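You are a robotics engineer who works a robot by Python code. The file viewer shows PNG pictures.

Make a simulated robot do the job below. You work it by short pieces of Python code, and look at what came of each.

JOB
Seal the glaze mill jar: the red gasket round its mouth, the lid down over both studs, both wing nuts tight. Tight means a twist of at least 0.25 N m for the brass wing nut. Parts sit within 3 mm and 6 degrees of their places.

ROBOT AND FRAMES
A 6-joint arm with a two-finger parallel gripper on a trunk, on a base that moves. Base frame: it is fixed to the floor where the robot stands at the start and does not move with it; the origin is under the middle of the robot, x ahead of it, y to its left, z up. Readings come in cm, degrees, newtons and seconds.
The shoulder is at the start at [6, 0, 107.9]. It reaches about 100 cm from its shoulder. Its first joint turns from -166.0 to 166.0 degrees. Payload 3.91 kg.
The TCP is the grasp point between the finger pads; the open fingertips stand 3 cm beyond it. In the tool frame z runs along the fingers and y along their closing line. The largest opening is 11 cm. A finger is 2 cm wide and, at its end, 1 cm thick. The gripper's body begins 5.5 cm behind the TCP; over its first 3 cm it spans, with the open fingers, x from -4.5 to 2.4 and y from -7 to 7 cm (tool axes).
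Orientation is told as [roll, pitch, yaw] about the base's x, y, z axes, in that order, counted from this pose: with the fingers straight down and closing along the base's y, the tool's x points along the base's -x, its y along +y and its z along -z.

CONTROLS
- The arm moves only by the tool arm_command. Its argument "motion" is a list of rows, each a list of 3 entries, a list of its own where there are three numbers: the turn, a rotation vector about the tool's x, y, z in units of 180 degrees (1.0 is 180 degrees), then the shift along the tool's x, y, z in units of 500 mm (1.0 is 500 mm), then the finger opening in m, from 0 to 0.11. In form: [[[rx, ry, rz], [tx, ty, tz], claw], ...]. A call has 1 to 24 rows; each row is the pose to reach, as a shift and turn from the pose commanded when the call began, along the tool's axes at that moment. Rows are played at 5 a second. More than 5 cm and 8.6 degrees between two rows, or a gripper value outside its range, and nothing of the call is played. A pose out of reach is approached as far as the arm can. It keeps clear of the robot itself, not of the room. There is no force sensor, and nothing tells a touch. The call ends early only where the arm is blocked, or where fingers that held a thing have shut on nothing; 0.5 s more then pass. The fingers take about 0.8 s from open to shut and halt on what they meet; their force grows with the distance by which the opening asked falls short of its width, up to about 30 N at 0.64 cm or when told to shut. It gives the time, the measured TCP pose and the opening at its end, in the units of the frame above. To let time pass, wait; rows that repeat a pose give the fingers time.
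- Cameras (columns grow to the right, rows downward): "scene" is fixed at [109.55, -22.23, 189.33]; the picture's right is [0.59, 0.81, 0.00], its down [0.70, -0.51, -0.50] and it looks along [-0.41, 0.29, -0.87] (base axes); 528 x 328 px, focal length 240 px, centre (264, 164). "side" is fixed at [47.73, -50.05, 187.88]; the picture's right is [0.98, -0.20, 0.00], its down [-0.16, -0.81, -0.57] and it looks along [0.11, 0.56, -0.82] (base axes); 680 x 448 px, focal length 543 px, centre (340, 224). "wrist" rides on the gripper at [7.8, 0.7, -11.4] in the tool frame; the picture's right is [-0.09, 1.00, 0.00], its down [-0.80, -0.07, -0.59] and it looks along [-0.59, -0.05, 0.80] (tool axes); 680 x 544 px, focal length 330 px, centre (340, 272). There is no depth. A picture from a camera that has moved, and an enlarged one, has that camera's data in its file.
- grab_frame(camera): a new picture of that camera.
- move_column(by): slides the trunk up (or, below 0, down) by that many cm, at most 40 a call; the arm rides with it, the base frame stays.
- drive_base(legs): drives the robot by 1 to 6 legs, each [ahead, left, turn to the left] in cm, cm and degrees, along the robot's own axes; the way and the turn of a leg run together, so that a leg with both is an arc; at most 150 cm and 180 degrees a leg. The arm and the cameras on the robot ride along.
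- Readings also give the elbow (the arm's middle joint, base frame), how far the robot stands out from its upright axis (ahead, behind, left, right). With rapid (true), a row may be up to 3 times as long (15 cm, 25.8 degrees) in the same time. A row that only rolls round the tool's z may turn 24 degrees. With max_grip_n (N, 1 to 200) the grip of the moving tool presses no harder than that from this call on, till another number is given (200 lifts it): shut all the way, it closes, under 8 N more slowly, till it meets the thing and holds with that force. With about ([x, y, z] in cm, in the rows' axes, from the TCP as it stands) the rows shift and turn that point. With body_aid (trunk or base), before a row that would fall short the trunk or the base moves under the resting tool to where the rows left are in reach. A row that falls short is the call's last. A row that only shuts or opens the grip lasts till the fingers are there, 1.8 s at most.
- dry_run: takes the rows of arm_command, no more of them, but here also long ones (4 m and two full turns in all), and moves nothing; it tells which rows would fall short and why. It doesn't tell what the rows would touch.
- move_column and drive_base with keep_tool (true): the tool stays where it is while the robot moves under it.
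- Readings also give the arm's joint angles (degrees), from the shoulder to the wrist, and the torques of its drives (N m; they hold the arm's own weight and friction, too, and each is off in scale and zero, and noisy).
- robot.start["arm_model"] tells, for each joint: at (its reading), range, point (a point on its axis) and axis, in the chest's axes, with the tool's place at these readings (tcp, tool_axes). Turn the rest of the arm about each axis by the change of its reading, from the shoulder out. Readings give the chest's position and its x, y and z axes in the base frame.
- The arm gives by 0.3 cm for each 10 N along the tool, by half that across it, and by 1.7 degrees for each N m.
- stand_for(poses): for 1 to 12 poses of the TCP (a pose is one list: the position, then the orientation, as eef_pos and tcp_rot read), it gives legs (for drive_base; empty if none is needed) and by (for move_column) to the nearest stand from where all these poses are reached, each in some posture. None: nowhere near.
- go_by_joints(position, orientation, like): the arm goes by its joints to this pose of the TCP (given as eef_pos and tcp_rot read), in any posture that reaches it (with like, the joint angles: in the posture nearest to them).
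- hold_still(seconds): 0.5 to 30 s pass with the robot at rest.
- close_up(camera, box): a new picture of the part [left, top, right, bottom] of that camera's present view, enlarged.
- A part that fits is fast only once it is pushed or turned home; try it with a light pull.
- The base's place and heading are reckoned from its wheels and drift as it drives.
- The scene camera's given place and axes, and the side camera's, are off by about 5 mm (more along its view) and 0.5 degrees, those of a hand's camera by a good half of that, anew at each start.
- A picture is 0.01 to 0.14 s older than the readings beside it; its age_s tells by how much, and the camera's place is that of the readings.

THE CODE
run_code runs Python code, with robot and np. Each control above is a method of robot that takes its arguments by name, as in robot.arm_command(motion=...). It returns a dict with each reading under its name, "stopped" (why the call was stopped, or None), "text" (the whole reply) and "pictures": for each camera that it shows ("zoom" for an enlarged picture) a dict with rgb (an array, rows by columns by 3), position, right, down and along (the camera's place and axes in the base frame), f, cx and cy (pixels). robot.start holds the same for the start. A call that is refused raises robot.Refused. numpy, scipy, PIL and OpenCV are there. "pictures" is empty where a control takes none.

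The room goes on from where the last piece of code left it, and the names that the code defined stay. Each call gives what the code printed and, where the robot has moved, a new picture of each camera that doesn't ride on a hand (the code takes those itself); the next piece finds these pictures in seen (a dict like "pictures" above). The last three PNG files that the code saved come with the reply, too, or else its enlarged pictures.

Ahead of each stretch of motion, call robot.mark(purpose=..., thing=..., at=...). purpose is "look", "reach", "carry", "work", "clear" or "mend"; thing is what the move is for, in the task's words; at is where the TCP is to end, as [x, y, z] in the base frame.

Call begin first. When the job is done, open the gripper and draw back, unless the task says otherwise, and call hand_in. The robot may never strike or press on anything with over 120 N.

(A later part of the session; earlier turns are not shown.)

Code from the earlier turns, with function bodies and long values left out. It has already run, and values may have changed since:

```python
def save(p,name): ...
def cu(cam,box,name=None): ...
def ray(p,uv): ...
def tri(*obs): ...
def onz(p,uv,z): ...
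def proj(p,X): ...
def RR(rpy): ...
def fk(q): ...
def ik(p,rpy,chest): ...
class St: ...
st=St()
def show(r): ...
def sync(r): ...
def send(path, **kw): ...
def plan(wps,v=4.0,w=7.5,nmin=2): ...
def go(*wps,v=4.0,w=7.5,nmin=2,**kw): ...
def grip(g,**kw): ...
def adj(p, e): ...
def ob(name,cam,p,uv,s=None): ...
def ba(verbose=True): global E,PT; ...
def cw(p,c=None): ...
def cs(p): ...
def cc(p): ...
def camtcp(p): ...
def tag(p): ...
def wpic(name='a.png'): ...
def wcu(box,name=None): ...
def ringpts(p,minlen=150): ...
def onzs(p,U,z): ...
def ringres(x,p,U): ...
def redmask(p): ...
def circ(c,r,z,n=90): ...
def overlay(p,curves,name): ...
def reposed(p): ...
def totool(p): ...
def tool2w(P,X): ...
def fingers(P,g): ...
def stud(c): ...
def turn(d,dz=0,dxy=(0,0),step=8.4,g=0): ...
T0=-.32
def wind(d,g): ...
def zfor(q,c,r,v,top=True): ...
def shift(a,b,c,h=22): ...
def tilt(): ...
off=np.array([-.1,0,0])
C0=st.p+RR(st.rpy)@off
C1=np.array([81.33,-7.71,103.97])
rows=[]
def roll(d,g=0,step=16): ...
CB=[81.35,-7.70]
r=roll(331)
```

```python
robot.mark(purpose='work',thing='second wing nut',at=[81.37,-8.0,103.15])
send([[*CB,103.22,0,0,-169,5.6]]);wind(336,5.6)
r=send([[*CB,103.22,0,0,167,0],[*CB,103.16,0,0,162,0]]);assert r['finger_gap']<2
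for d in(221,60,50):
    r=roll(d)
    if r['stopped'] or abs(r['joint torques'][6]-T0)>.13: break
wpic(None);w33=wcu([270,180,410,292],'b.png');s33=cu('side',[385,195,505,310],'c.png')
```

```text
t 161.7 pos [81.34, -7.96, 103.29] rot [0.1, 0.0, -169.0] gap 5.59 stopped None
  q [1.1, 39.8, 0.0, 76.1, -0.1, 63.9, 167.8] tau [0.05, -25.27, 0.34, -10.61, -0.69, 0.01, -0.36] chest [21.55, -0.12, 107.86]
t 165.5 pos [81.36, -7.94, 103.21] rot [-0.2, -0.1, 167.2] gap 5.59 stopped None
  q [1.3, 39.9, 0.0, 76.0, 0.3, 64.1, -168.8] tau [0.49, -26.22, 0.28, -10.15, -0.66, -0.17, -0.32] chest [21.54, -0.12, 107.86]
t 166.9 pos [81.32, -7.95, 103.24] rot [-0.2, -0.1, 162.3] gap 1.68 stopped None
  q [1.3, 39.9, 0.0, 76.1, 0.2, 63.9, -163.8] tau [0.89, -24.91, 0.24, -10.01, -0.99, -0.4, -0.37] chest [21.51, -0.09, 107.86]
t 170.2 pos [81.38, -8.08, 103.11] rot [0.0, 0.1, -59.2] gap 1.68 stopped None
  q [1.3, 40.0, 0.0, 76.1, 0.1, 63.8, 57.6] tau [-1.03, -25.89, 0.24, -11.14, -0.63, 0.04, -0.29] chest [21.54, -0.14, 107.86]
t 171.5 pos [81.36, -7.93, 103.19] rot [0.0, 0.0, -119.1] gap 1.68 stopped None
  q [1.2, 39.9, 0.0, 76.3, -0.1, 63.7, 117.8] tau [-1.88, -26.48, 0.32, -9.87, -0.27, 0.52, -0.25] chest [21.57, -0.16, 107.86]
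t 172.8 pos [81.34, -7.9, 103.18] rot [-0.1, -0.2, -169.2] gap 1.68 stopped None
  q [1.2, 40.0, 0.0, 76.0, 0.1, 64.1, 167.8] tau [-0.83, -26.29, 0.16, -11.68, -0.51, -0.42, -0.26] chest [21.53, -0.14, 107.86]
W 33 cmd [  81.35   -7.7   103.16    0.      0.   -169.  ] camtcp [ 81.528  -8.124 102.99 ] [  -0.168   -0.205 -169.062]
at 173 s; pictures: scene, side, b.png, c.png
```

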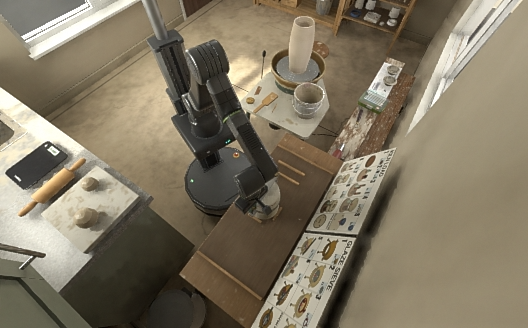

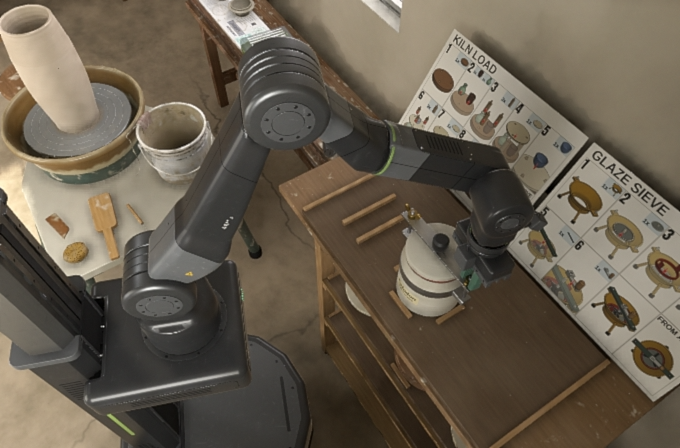

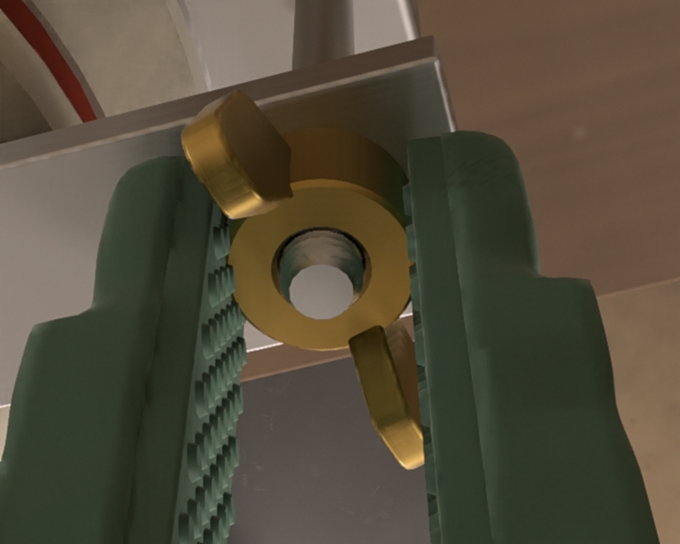

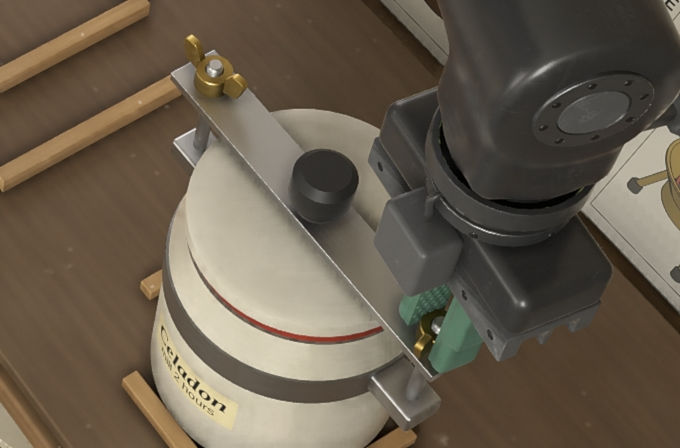

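```python
reposed(w33);T=totool(cw(w33));c=onz(T,(321,268),2.38);f=onz(T,(411,462),1.45);lag=np.degrees(np.arctan2((f-c)[1],-(f-c)[0]));print(c,f,lag)
assert 18<lag<33
robot.mark(purpose='work',thing='second wing nut',at=[81.37,-8.0,103.2])
send([[*CB,103.25,0,0,-169,5.6]]);wind(270+lag,5.6)
r=grip(0);wcu([270,180,410,292],'a.png');assert r['finger_gap']>3.7
tq=0
for k in range(12):
    r=turn(33 if tq<.15 else 8,-.008 if tq<.15 else 0)
    tq=r['joint torques'][6]-T0;print('  twist',round(tq,2))
    if r['stopped'] or tq>.3 or r['finger_gap']<3.7 or st.rpy[2]<-135: break
wpic(None);w34=wcu([270,180,410,292],'b.png');s34=cu('side',[385,195,505,310],'c.png')
```

```text
[ 0.007 -0.008  2.38 ] [-1.718  0.71   1.45 ] 22.600807736125443
t 173.7 pos [81.36, -8.01, 103.18] rot [-0.1, -0.3, -169.2] gap 5.58 stopped None
  q [1.3, 40.1, 0.0, 75.7, 0.1, 64.4, 167.8] tau [0.15, -26.21, 0.18, -10.05, -0.74, -0.02, -0.33] chest [21.55, -0.12, 107.86]
t 177.1 pos [81.4, -7.89, 103.23] rot [0.2, 0.0, 123.6] gap 5.58 stopped None
  q [1.2, 39.9, 0.0, 75.8, -0.1, 64.4, -124.9] tau [0.16, -25.29, 0.28, -10.44, -0.68, -0.03, -0.28] chest [21.54, -0.12, 107.86]
t 178.2 pos [81.39, -7.89, 103.25] rot [0.2, -0.3, 123.4] gap 4.04 stopped None
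  q [1.2, 40.0, 0.0, 75.7, 0.1, 64.5, -125.0] tau [-0.43, -24.76, 0.24, -9.99, -0.38, -0.24, -0.37] chest [21.52, -0.13, 107.86]
t 179.4 pos [81.39, -7.89, 103.24] rot [0.1, -0.3, 91.0] gap 4.04 stopped None
  q [1.4, 39.9, 0.0, 75.8, 0.3, 64.4, -92.6] tau [0.9, -26.25, 0.24, -9.55, -0.77, 0.39, -0.26] chest [21.56, -0.11, 107.85]
  twist 0.06
t 180.6 pos [81.39, -7.89, 103.23] rot [0.1, 0.0, 57.8] gap 4.04 stopped None
  q [1.2, 39.9, 0.0, 75.9, 0.1, 64.3, -59.1] tau [0.72, -26.04, 0.18, -9.84, -0.84, 0.48, -0.24] chest [21.57, -0.11, 107.85]
  twist 0.08
t 181.9 pos [81.39, -7.89, 103.22] rot [0.1, 0.1, 24.8] gap 4.04 stopped None
  q [1.2, 39.9, 0.0, 75.9, 0.1, 64.2, -26.2] tau [-0.84, -23.75, 0.31, -9.79, -0.39, 0.08, -0.21] chest [21.52, -0.14, 107.86]
  twist 0.11
t 183.1 pos [81.38, -7.9, 103.21] rot [0.1, 0.3, -8.0] gap 4.04 stopped None
  q [1.3, 39.9, 0.0, 75.9, 0.2, 64.3, 6.4] tau [0.94, -24.8, 0.19, -8.59, -0.53, 0.18, -0.05] chest [21.54, -0.11, 107.86]
  twist 0.27
t 183.6 pos [81.39, -7.9, 103.2] rot [0.3, 0.1, -15.8] gap 4.04 stopped None
  q [1.3, 40.0, 0.0, 75.8, 0.2, 64.3, 14.4] tau [-0.68, -23.89, 0.28, -9.82, -0.4, 0.12, -0.08] chest [21.53, -0.13, 107.86]
  twist 0.24
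t 184.1 pos [81.38, -7.9, 103.18] rot [0.1, 0.4, -23.9] gap 4.04 stopped None
  q [1.3, 40.0, 0.0, 75.8, 0.2, 64.4, 22.4] tau [-1.11, -24.23, 0.16, -10.09, -0.41, -0.09, -0.2] chest [21.53, -0.13, 107.86]
  twist 0.12
t 185.3 pos [81.49, -8.03, 103.21] rot [-0.1, 0.0, -57.8] gap 1.74 stopped None
  q [1.2, 39.9, 0.0, 76.0, -0.1, 64.0, 56.6] tau [-1.28, -26.54, 0.26, -8.23, -0.38, 0.86, -0.31] chest [21.67, -0.12, 107.98]
  twist 0.01
W 34 cmd [ 81.35   -7.7   103.21    0.      0.    -57.399] camtcp [ 81.373  -7.98  103.16 ] [ -0.141  -0.067 -57.705]
at 185 s; pictures: scene, side, a.png, b.png, c.png
```

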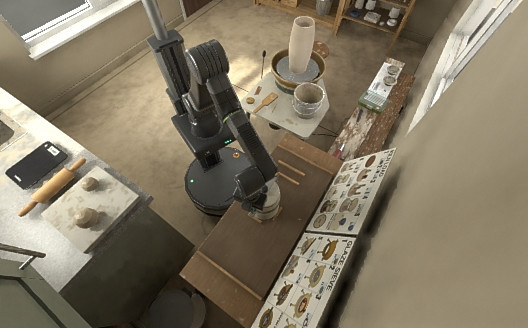

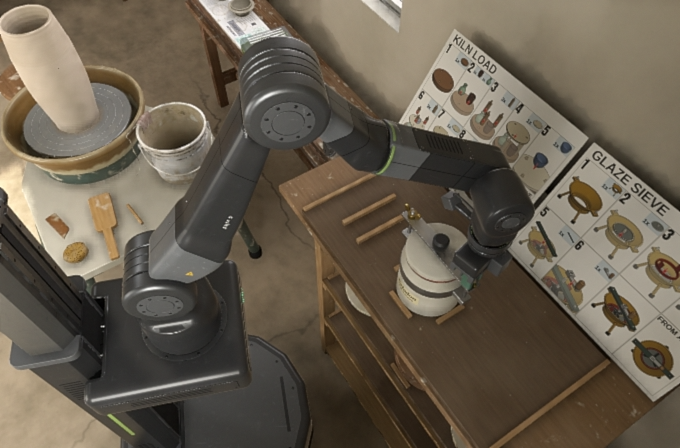

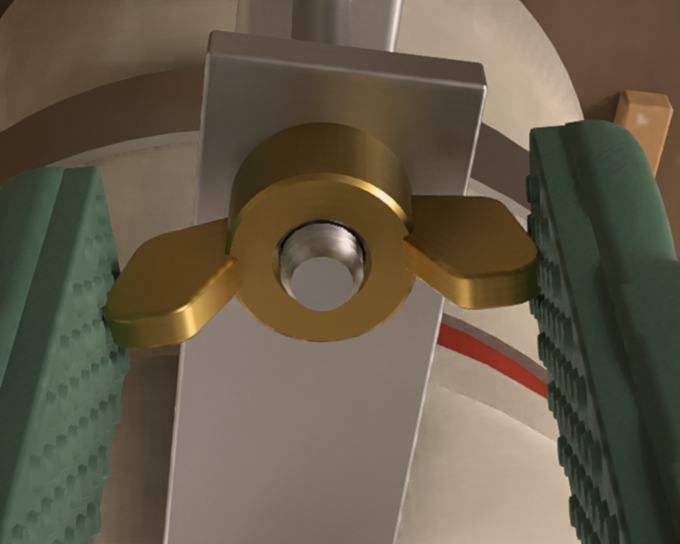

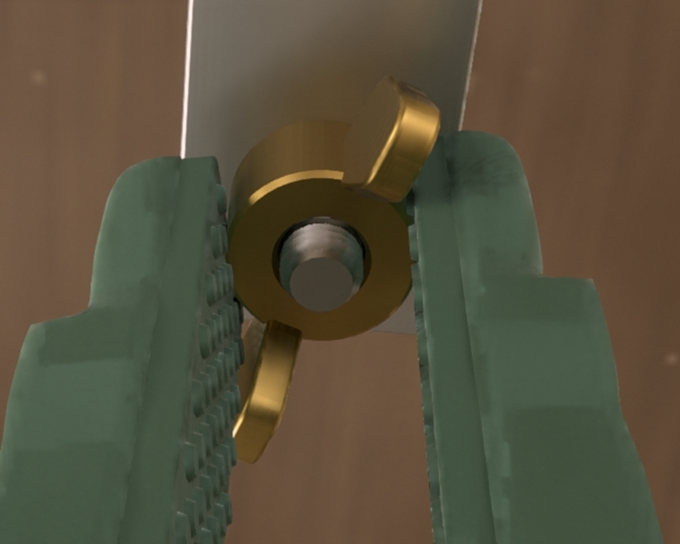

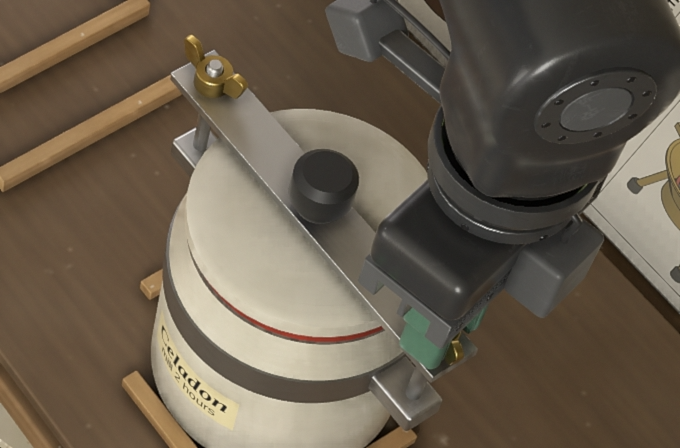

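```python
def wingang(name=None):
    p=wcu([270,180,410,292],name);a=p['rgb'].astype(int)
    m=(a[...,0]>2.1*a[...,2])&(a[...,0]>a[...,1]+12)&(a[...,0]>50);m[:385]=0;m[470:]=0;m[:,:215]=0;m[:,440:]=0
    v,u=np.nonzero(m)
    return np.degrees(np.arctan2(np.median(u)-321,(np.median(v)-260)/.87))-5.5 if len(u)>50 else None
print(wingang('a.png'))
robot.mark(purpose='work',thing='second wing nut',at=[81.37,-8.0,103.2])
for k in range(9):
    r=turn(10,0);tq=r['joint torques'][6]-T0;a=wingang('b.png');print('  twist',round(tq,2),'lag',a)
    if r['stopped'] or tq>.42 or r['finger_gap']>1.95: break
s35=cu('side',[385,195,505,310],'c.png')
```

```text
-25.027035025900087
t 186.2 pos [81.35, -7.91, 103.23] rot [0.0, -0.1, -67.3] gap 1.67 stopped None
  q [1.2, 39.8, 0.0, 76.2, -0.1, 63.8, 66.0] tau [1.0, -25.78, 0.18, -10.02, -0.88, 0.53, -0.17] chest [21.64, -0.07, 107.99]
  twist 0.15 lag -17.770720357815325
t 187.0 pos [81.35, -7.89, 103.22] rot [0.1, -0.1, -76.7] gap 1.68 stopped None
  q [1.2, 39.8, 0.0, 76.2, 0.0, 63.8, 75.4] tau [1.42, -24.45, 0.37, -8.34, -0.59, 0.4, -0.03] chest [21.62, -0.07, 107.99]
  twist 0.29 lag -14.193706519956923
t 187.8 pos [81.36, -7.94, 103.22] rot [0.2, 0.1, -87.0] gap 1.77 stopped None
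  q [1.3, 39.8, 0.0, 76.2, 0.1, 63.7, 85.5] tau [1.23, -25.19, 0.25, -9.07, -0.83, 0.73, -0.09] chest [21.66, -0.07, 107.98]
  twist 0.23 lag -7.601053489730824
t 188.6 pos [81.38, -8.04, 103.3] rot [0.0, 0.0, -97.4] gap 1.78 stopped None
  q [1.2, 39.9, 0.0, 76.1, -0.1, 63.9, 96.1] tau [1.32, -26.25, 0.36, -9.31, -0.8, 0.46, -0.19] chest [21.64, -0.08, 107.99]
  twist 0.13 lag -0.09463211113408487
t 189.3 pos [81.38, -8.03, 103.31] rot [-0.2, 0.0, -107.3] gap 1.75 stopped None
  q [1.2, 39.9, 0.0, 76.0, 0.0, 64.1, 106.0] tau [-0.14, -25.84, 0.3, -10.96, -0.69, 0.04, -0.3] chest [21.62, -0.09, 107.99]
  twist 0.02 lag 7.200093392275077
t 190.0 pos [81.33, -8.0, 103.15] rot [-0.2, 0.0, -117.2] gap 1.69 stopped None
  q [1.3, 39.9, 0.0, 76.0, 0.0, 64.1, 115.9] tau [0.55, -24.62, 0.09, -9.31, -0.57, 0.21, -0.27] chest [21.63, -0.09, 107.84]
  twist 0.05 lag 14.589107751124082
t 190.7 pos [81.53, -7.97, 103.14] rot [-0.2, -0.1, -126.9] gap 1.71 stopped None
  q [1.2, 40.0, 0.0, 75.9, 0.0, 64.2, 125.6] tau [1.91, -25.48, 0.33, -11.06, -0.79, -0.26, -0.12] chest [21.64, -0.07, 107.83]
  twist 0.2 lag 20.235323298580575
t 191.5 pos [81.51, -8.0, 103.13] rot [-0.2, 0.0, -136.7] gap 1.75 stopped None
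  q [1.3, 40.0, 0.0, 75.9, 0.1, 64.2, 135.2] tau [1.66, -26.71, 0.1, -9.7, -0.69, 0.22, 0.03] chest [21.65, -0.08, 107.84]
  twist 0.35 lag 22.869046293278583
t 192.2 pos [81.14, -8.01, 103.17] rot [-0.4, -0.2, -144.4] gap 1.92 stopped None
  q [1.3, 39.9, 0.0, 76.0, 0.2, 64.4, 142.9] tau [0.63, -26.42, 0.24, -13.18, -0.12, -1.32, 0.87] chest [21.56, -0.22, 107.8]
  twist 1.19 lag 25.891889777427256
at 192 s; pictures: scene, side, a.png, b.png, c.png
```

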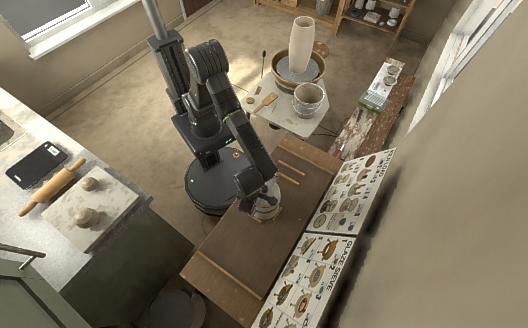

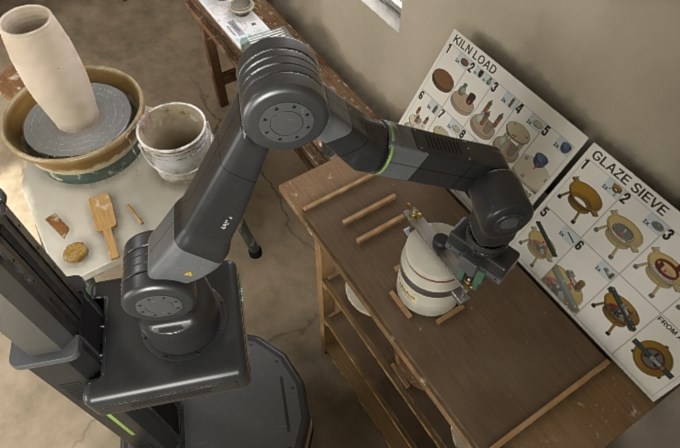

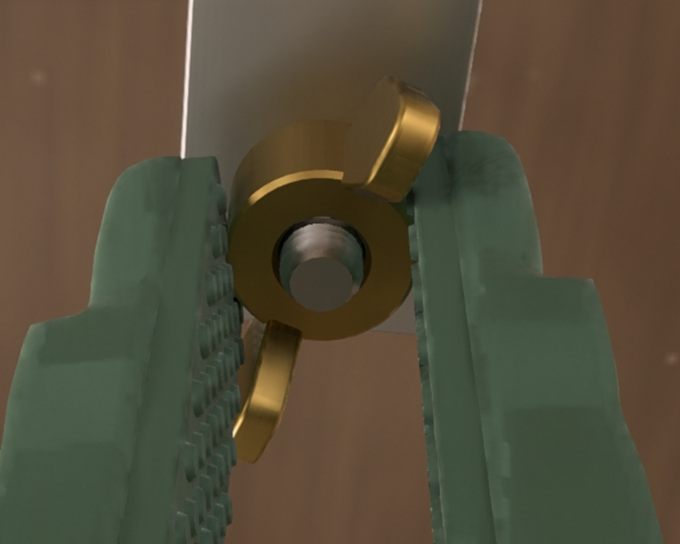

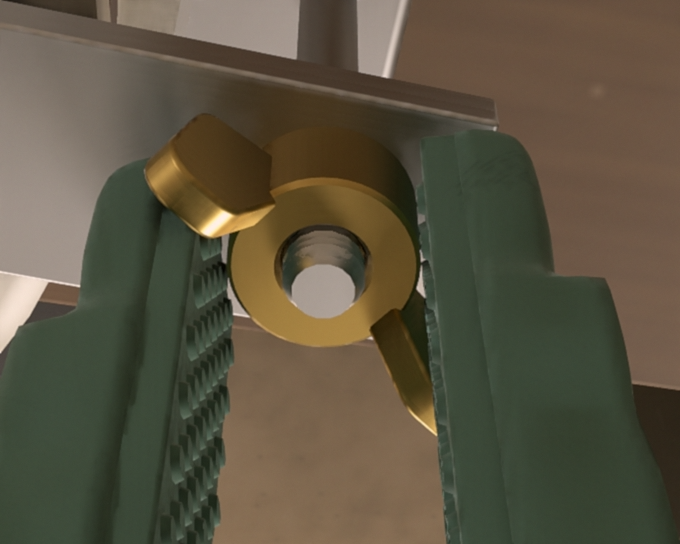

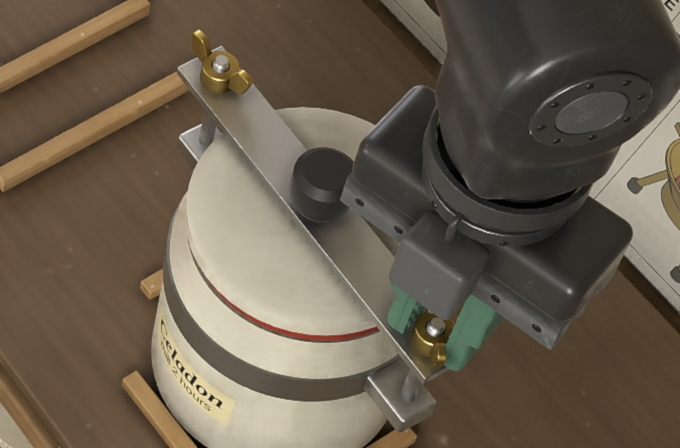

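```python
robot.mark(purpose='clear',thing='second wing nut',at=[81.2,-8.0,107.3])
send([[*CB,103.21,0,0,-144.4,3.6]])
s36=cu('side',[385,195,505,310],'c.png')
uv=np.array([215.5,66.]);dA=onz(cs(s36),uv+shift(s33,s36,(215,70),16),101.15)-onz(cs(s33),uv,101.15);print('stud A moved',dA)
assert np.linalg.norm(dA)<1
CA=np.array([75.03,8.73])+dA[:2]
robot.mark(purpose='reach',thing='brass wing nut',at=[CA[0],CA[1]-.3,103.2])
go([*CB,106.8,0,0,-144.4,3.6],[78.3,.5,107.8,0,0,-115,4.2],[*CA,106.5,0,0,-86,4.2],v=3,w=8.2)
wpic();w36=wcu([270,150,410,262],'b.png')
```

```text
t 193.0 pos [81.32, -7.99, 103.16] rot [-0.2, -0.3, -144.4] gap 3.63 stopped None
  q [1.3, 40.1, 0.0, 75.8, 0.2, 64.4, 142.9] tau [-0.44, -26.24, 0.17, -9.82, -0.77, -0.13, -0.31] chest [21.61, -0.19, 107.9]
stud A moved [0.39  0.195 0.   ]
t 195.4 pos [75.51, 8.63, 106.57] rot [0.0, 0.1, -85.9] gap 4.03 stopped None
  q [-18.1, 31.2, 0.0, 84.3, 0.2, 64.4, 103.8] tau [0.34, -21.18, 0.21, -10.78, -0.64, 0.04, -0.33] chest [21.57, -0.14, 107.9]
W 35 cmd [ 75.42    8.925 106.5     0.      0.    -86.   ] camtcp [ 75.619   8.635 106.471] [ -0.114   0.226 -85.771]
at 195 s; pictures: scene, side, c.png, a.png, b.png
```

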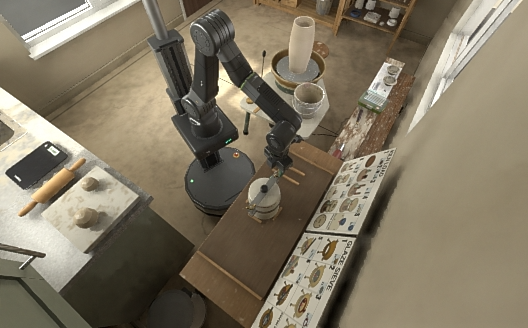

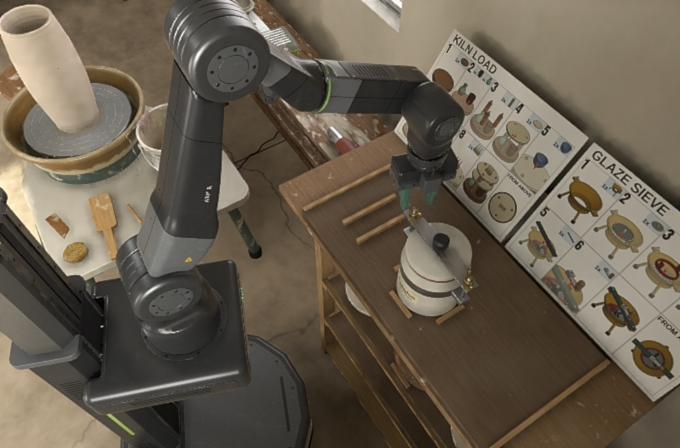

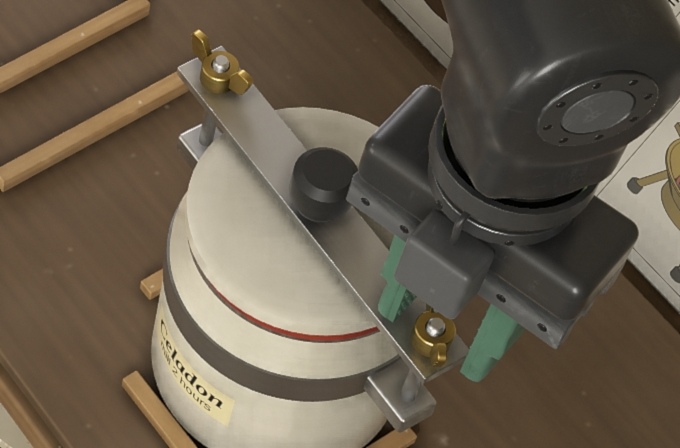

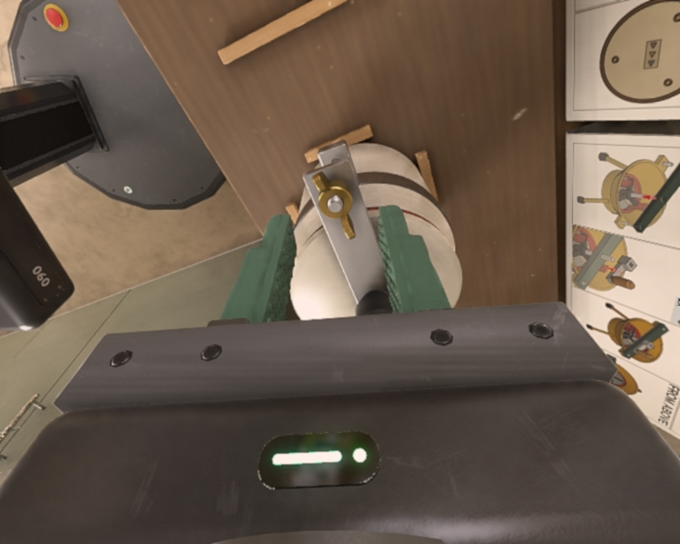

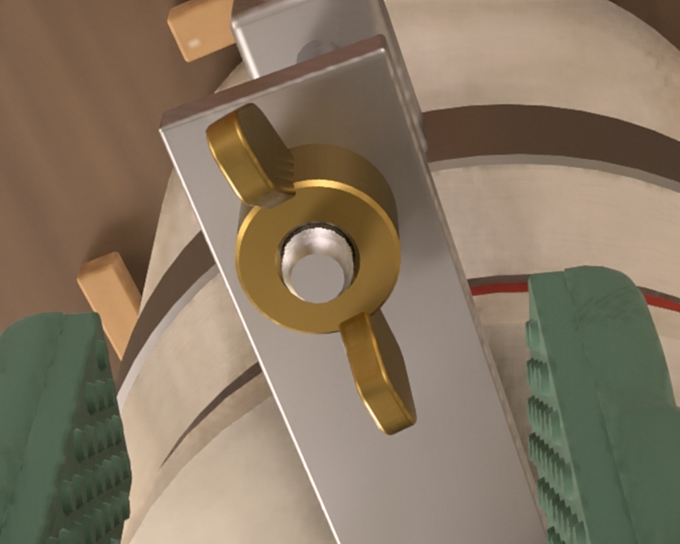

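```python
OFF=np.array([.1,-.3,.02,0,.1,.1]);reposed(w36);T=totool(cw(w36));zt=w36['pose'][2]-101.14
c=onz(T,(318,278),zt);f=onz(T,(402,429),zt-.4);lag=np.degrees(np.arctan2((f-c)[1],-(f-c)[0]));print(c,lag)
d=RR(st.rpy)@np.r_[c[:2],0];assert np.linalg.norm(d)<.25 and 15<lag<32
CA=st.p[:2]+.6*d[:2];y=-86-(28-lag)
go([*CA,103.15,0,0,y,3.6],v=1.6)
robot.mark(purpose='work',thing='brass wing nut',at=[75.5,8.63,103.15])
r=grip(0);wingang('a.png');tq=0
while st.rpy[2]>-145:
    r=turn(8 if tq<.2 else 4,0);tq=r['joint torques'][6]-T0;a=wingang('b.png');print('  twist',round(tq,2),'lag',a)
    if r['stopped'] or tq>.5 or r['finger_gap']>1.95: break
s37=cu('side',[385,195,505,310],'c.png')
```

```text
[ 0.014 -0.049  5.38 ] 23.99476630118142
t 196.7 pos [75.5, 8.7, 103.31] rot [-0.4, 0.2, -90.2] gap 3.67 stopped None
  q [-18.1, 34.0, 0.0, 86.4, 0.2, 59.9, 108.0] tau [0.02, -23.03, 0.25, -9.4, -0.68, -0.09, -0.37] chest [21.53, -0.05, 107.88]
t 198.0 pos [75.48, 8.75, 103.35] rot [0.1, -0.3, -90.0] gap 1.66 stopped None
  q [-18.3, 33.8, 0.0, 86.7, -0.2, 59.5, 108.3] tau [2.48, -20.39, 0.21, -8.42, -0.88, 0.25, -0.26] chest [21.53, -0.03, 107.88]
t 198.6 pos [75.48, 8.69, 103.35] rot [0.0, -0.1, -97.1] gap 1.78 stopped None
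  q [-18.2, 33.8, 0.0, 86.7, -0.1, 59.5, 115.2] tau [0.54, -21.31, 0.35, -7.24, -0.46, 0.56, 0.03] chest [21.54, -0.03, 107.88]
  twist 0.35 lag 23.544252558175668
t 199.1 pos [75.48, 8.71, 103.34] rot [-0.1, -0.1, -99.9] gap 1.83 stopped None
  q [-18.3, 33.8, 0.0, 86.7, -0.1, 59.5, 118.1] tau [0.99, -21.12, 0.23, -8.1, 0.09, 0.31, 0.62] chest [21.53, -0.06, 107.88]
  twist 0.94 lag 24.703099897560936
at 199 s; pictures: scene, side, a.png, b.png, c.png
```

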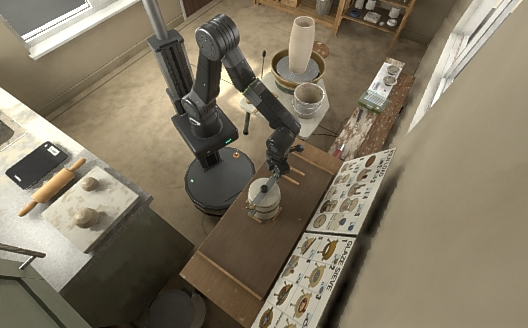

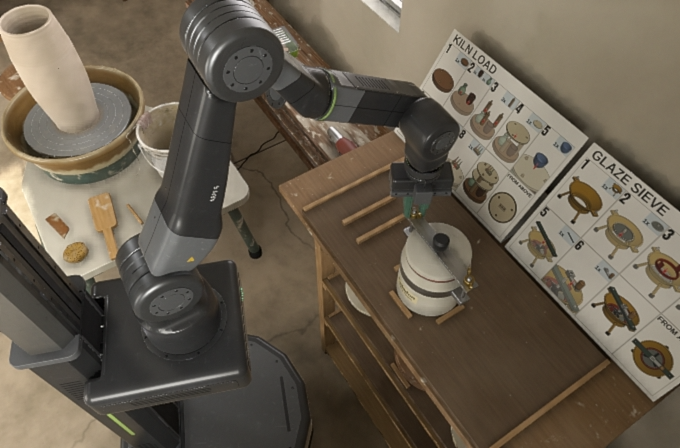

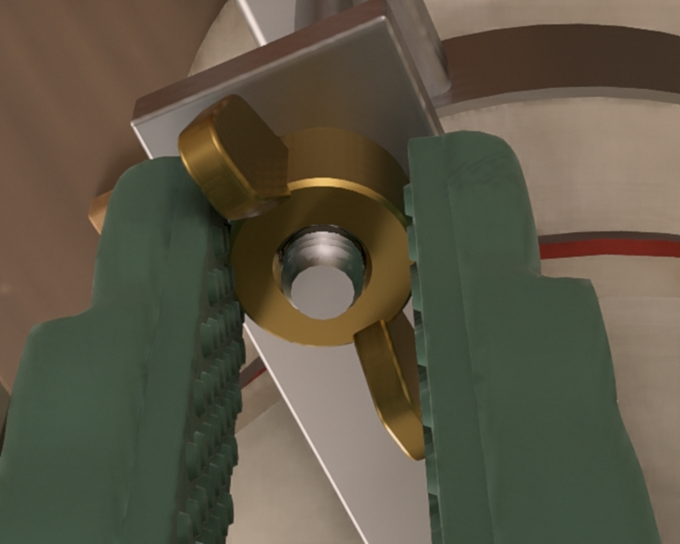

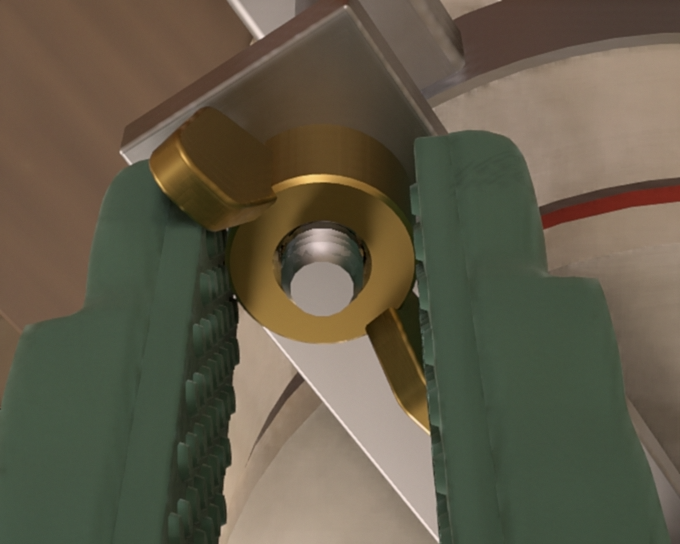

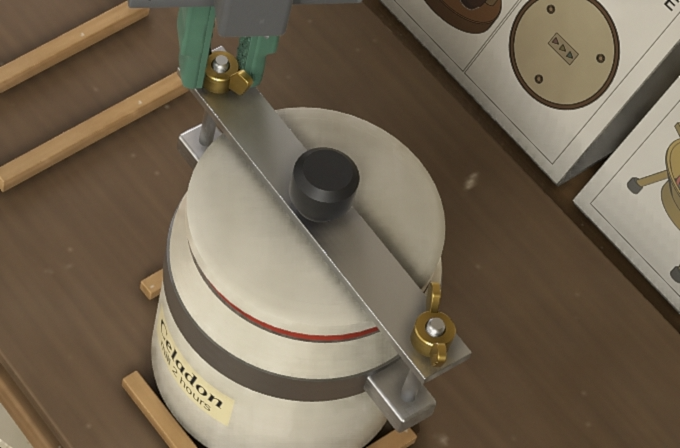

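```python
robot.mark(purpose='clear',thing='brass wing nut',at=[65,14,118])
send([[*st.p[:2],103.25,0,0,-99.9,4.4]])
go([*st.p[:2],108.5,0,0,-99.9,6],[65,14,118,0,0,-99.9,11])
f1=cu('side',[385,195,505,325],'a.png');f2=cu('scene',[238,170,292,226],'b.png');wpic('c.png');
```

```text
t 199.9 pos [75.57, 8.66, 103.22] rot [-0.2, -0.2, -99.9] gap 4.43 stopped None
  q [-18.3, 33.8, 0.0, 86.7, -0.1, 59.6, 118.1] tau [-0.27, -21.84, 0.22, -10.07, -0.73, 0.06, -0.3] chest [21.53, -0.05, 107.88]
t 202.3 pos [65.04, 13.79, 117.93] rot [-0.1, -0.2, -100.0] gap 10.99 stopped None
  q [-30.0, 13.7, 0.0, 88.3, -0.1, 78.0, 129.9] tau [-0.36, -13.52, 0.21, -11.96, -0.75, -0.1, -0.3] chest [21.42, -0.09, 107.87]
W 36 cmd [ 65.   14.  118.    0.    0.  -99.9] camtcp [ 64.996  13.756 117.916] [   0.023   -0.194 -100.011]
at 202 s; pictures: scene, side, a.png, b.png, c.png
```

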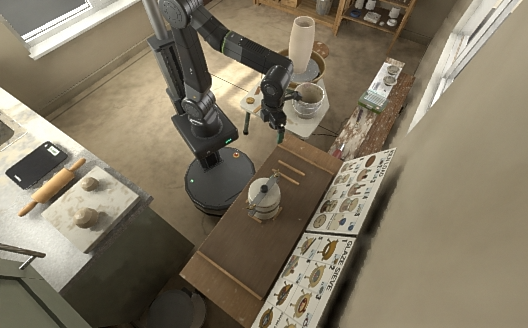

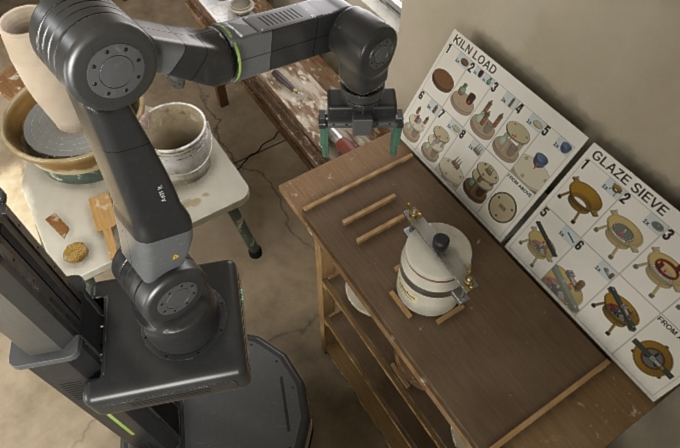

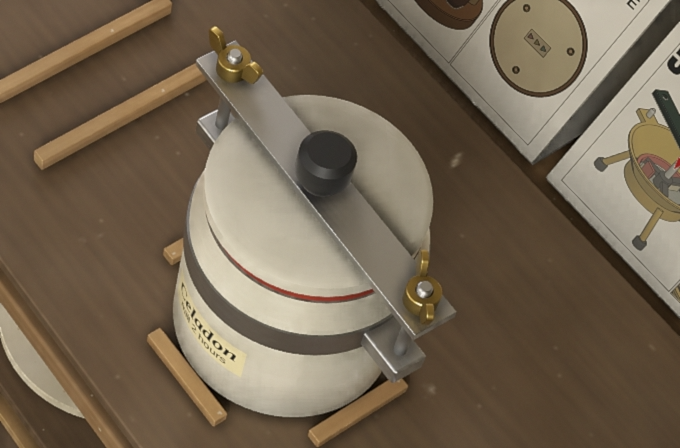

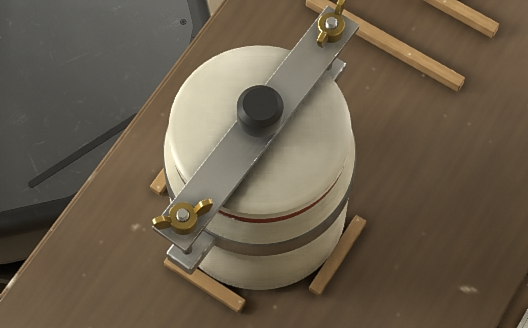

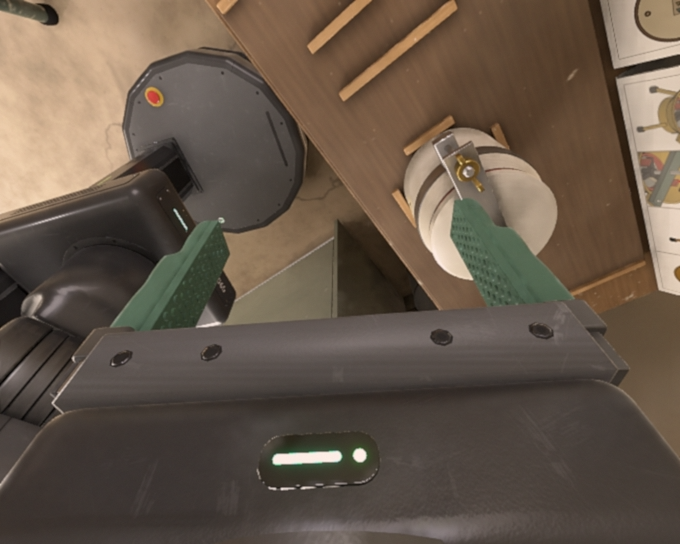

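Request:
hand_in()

```text
Handed in.
```

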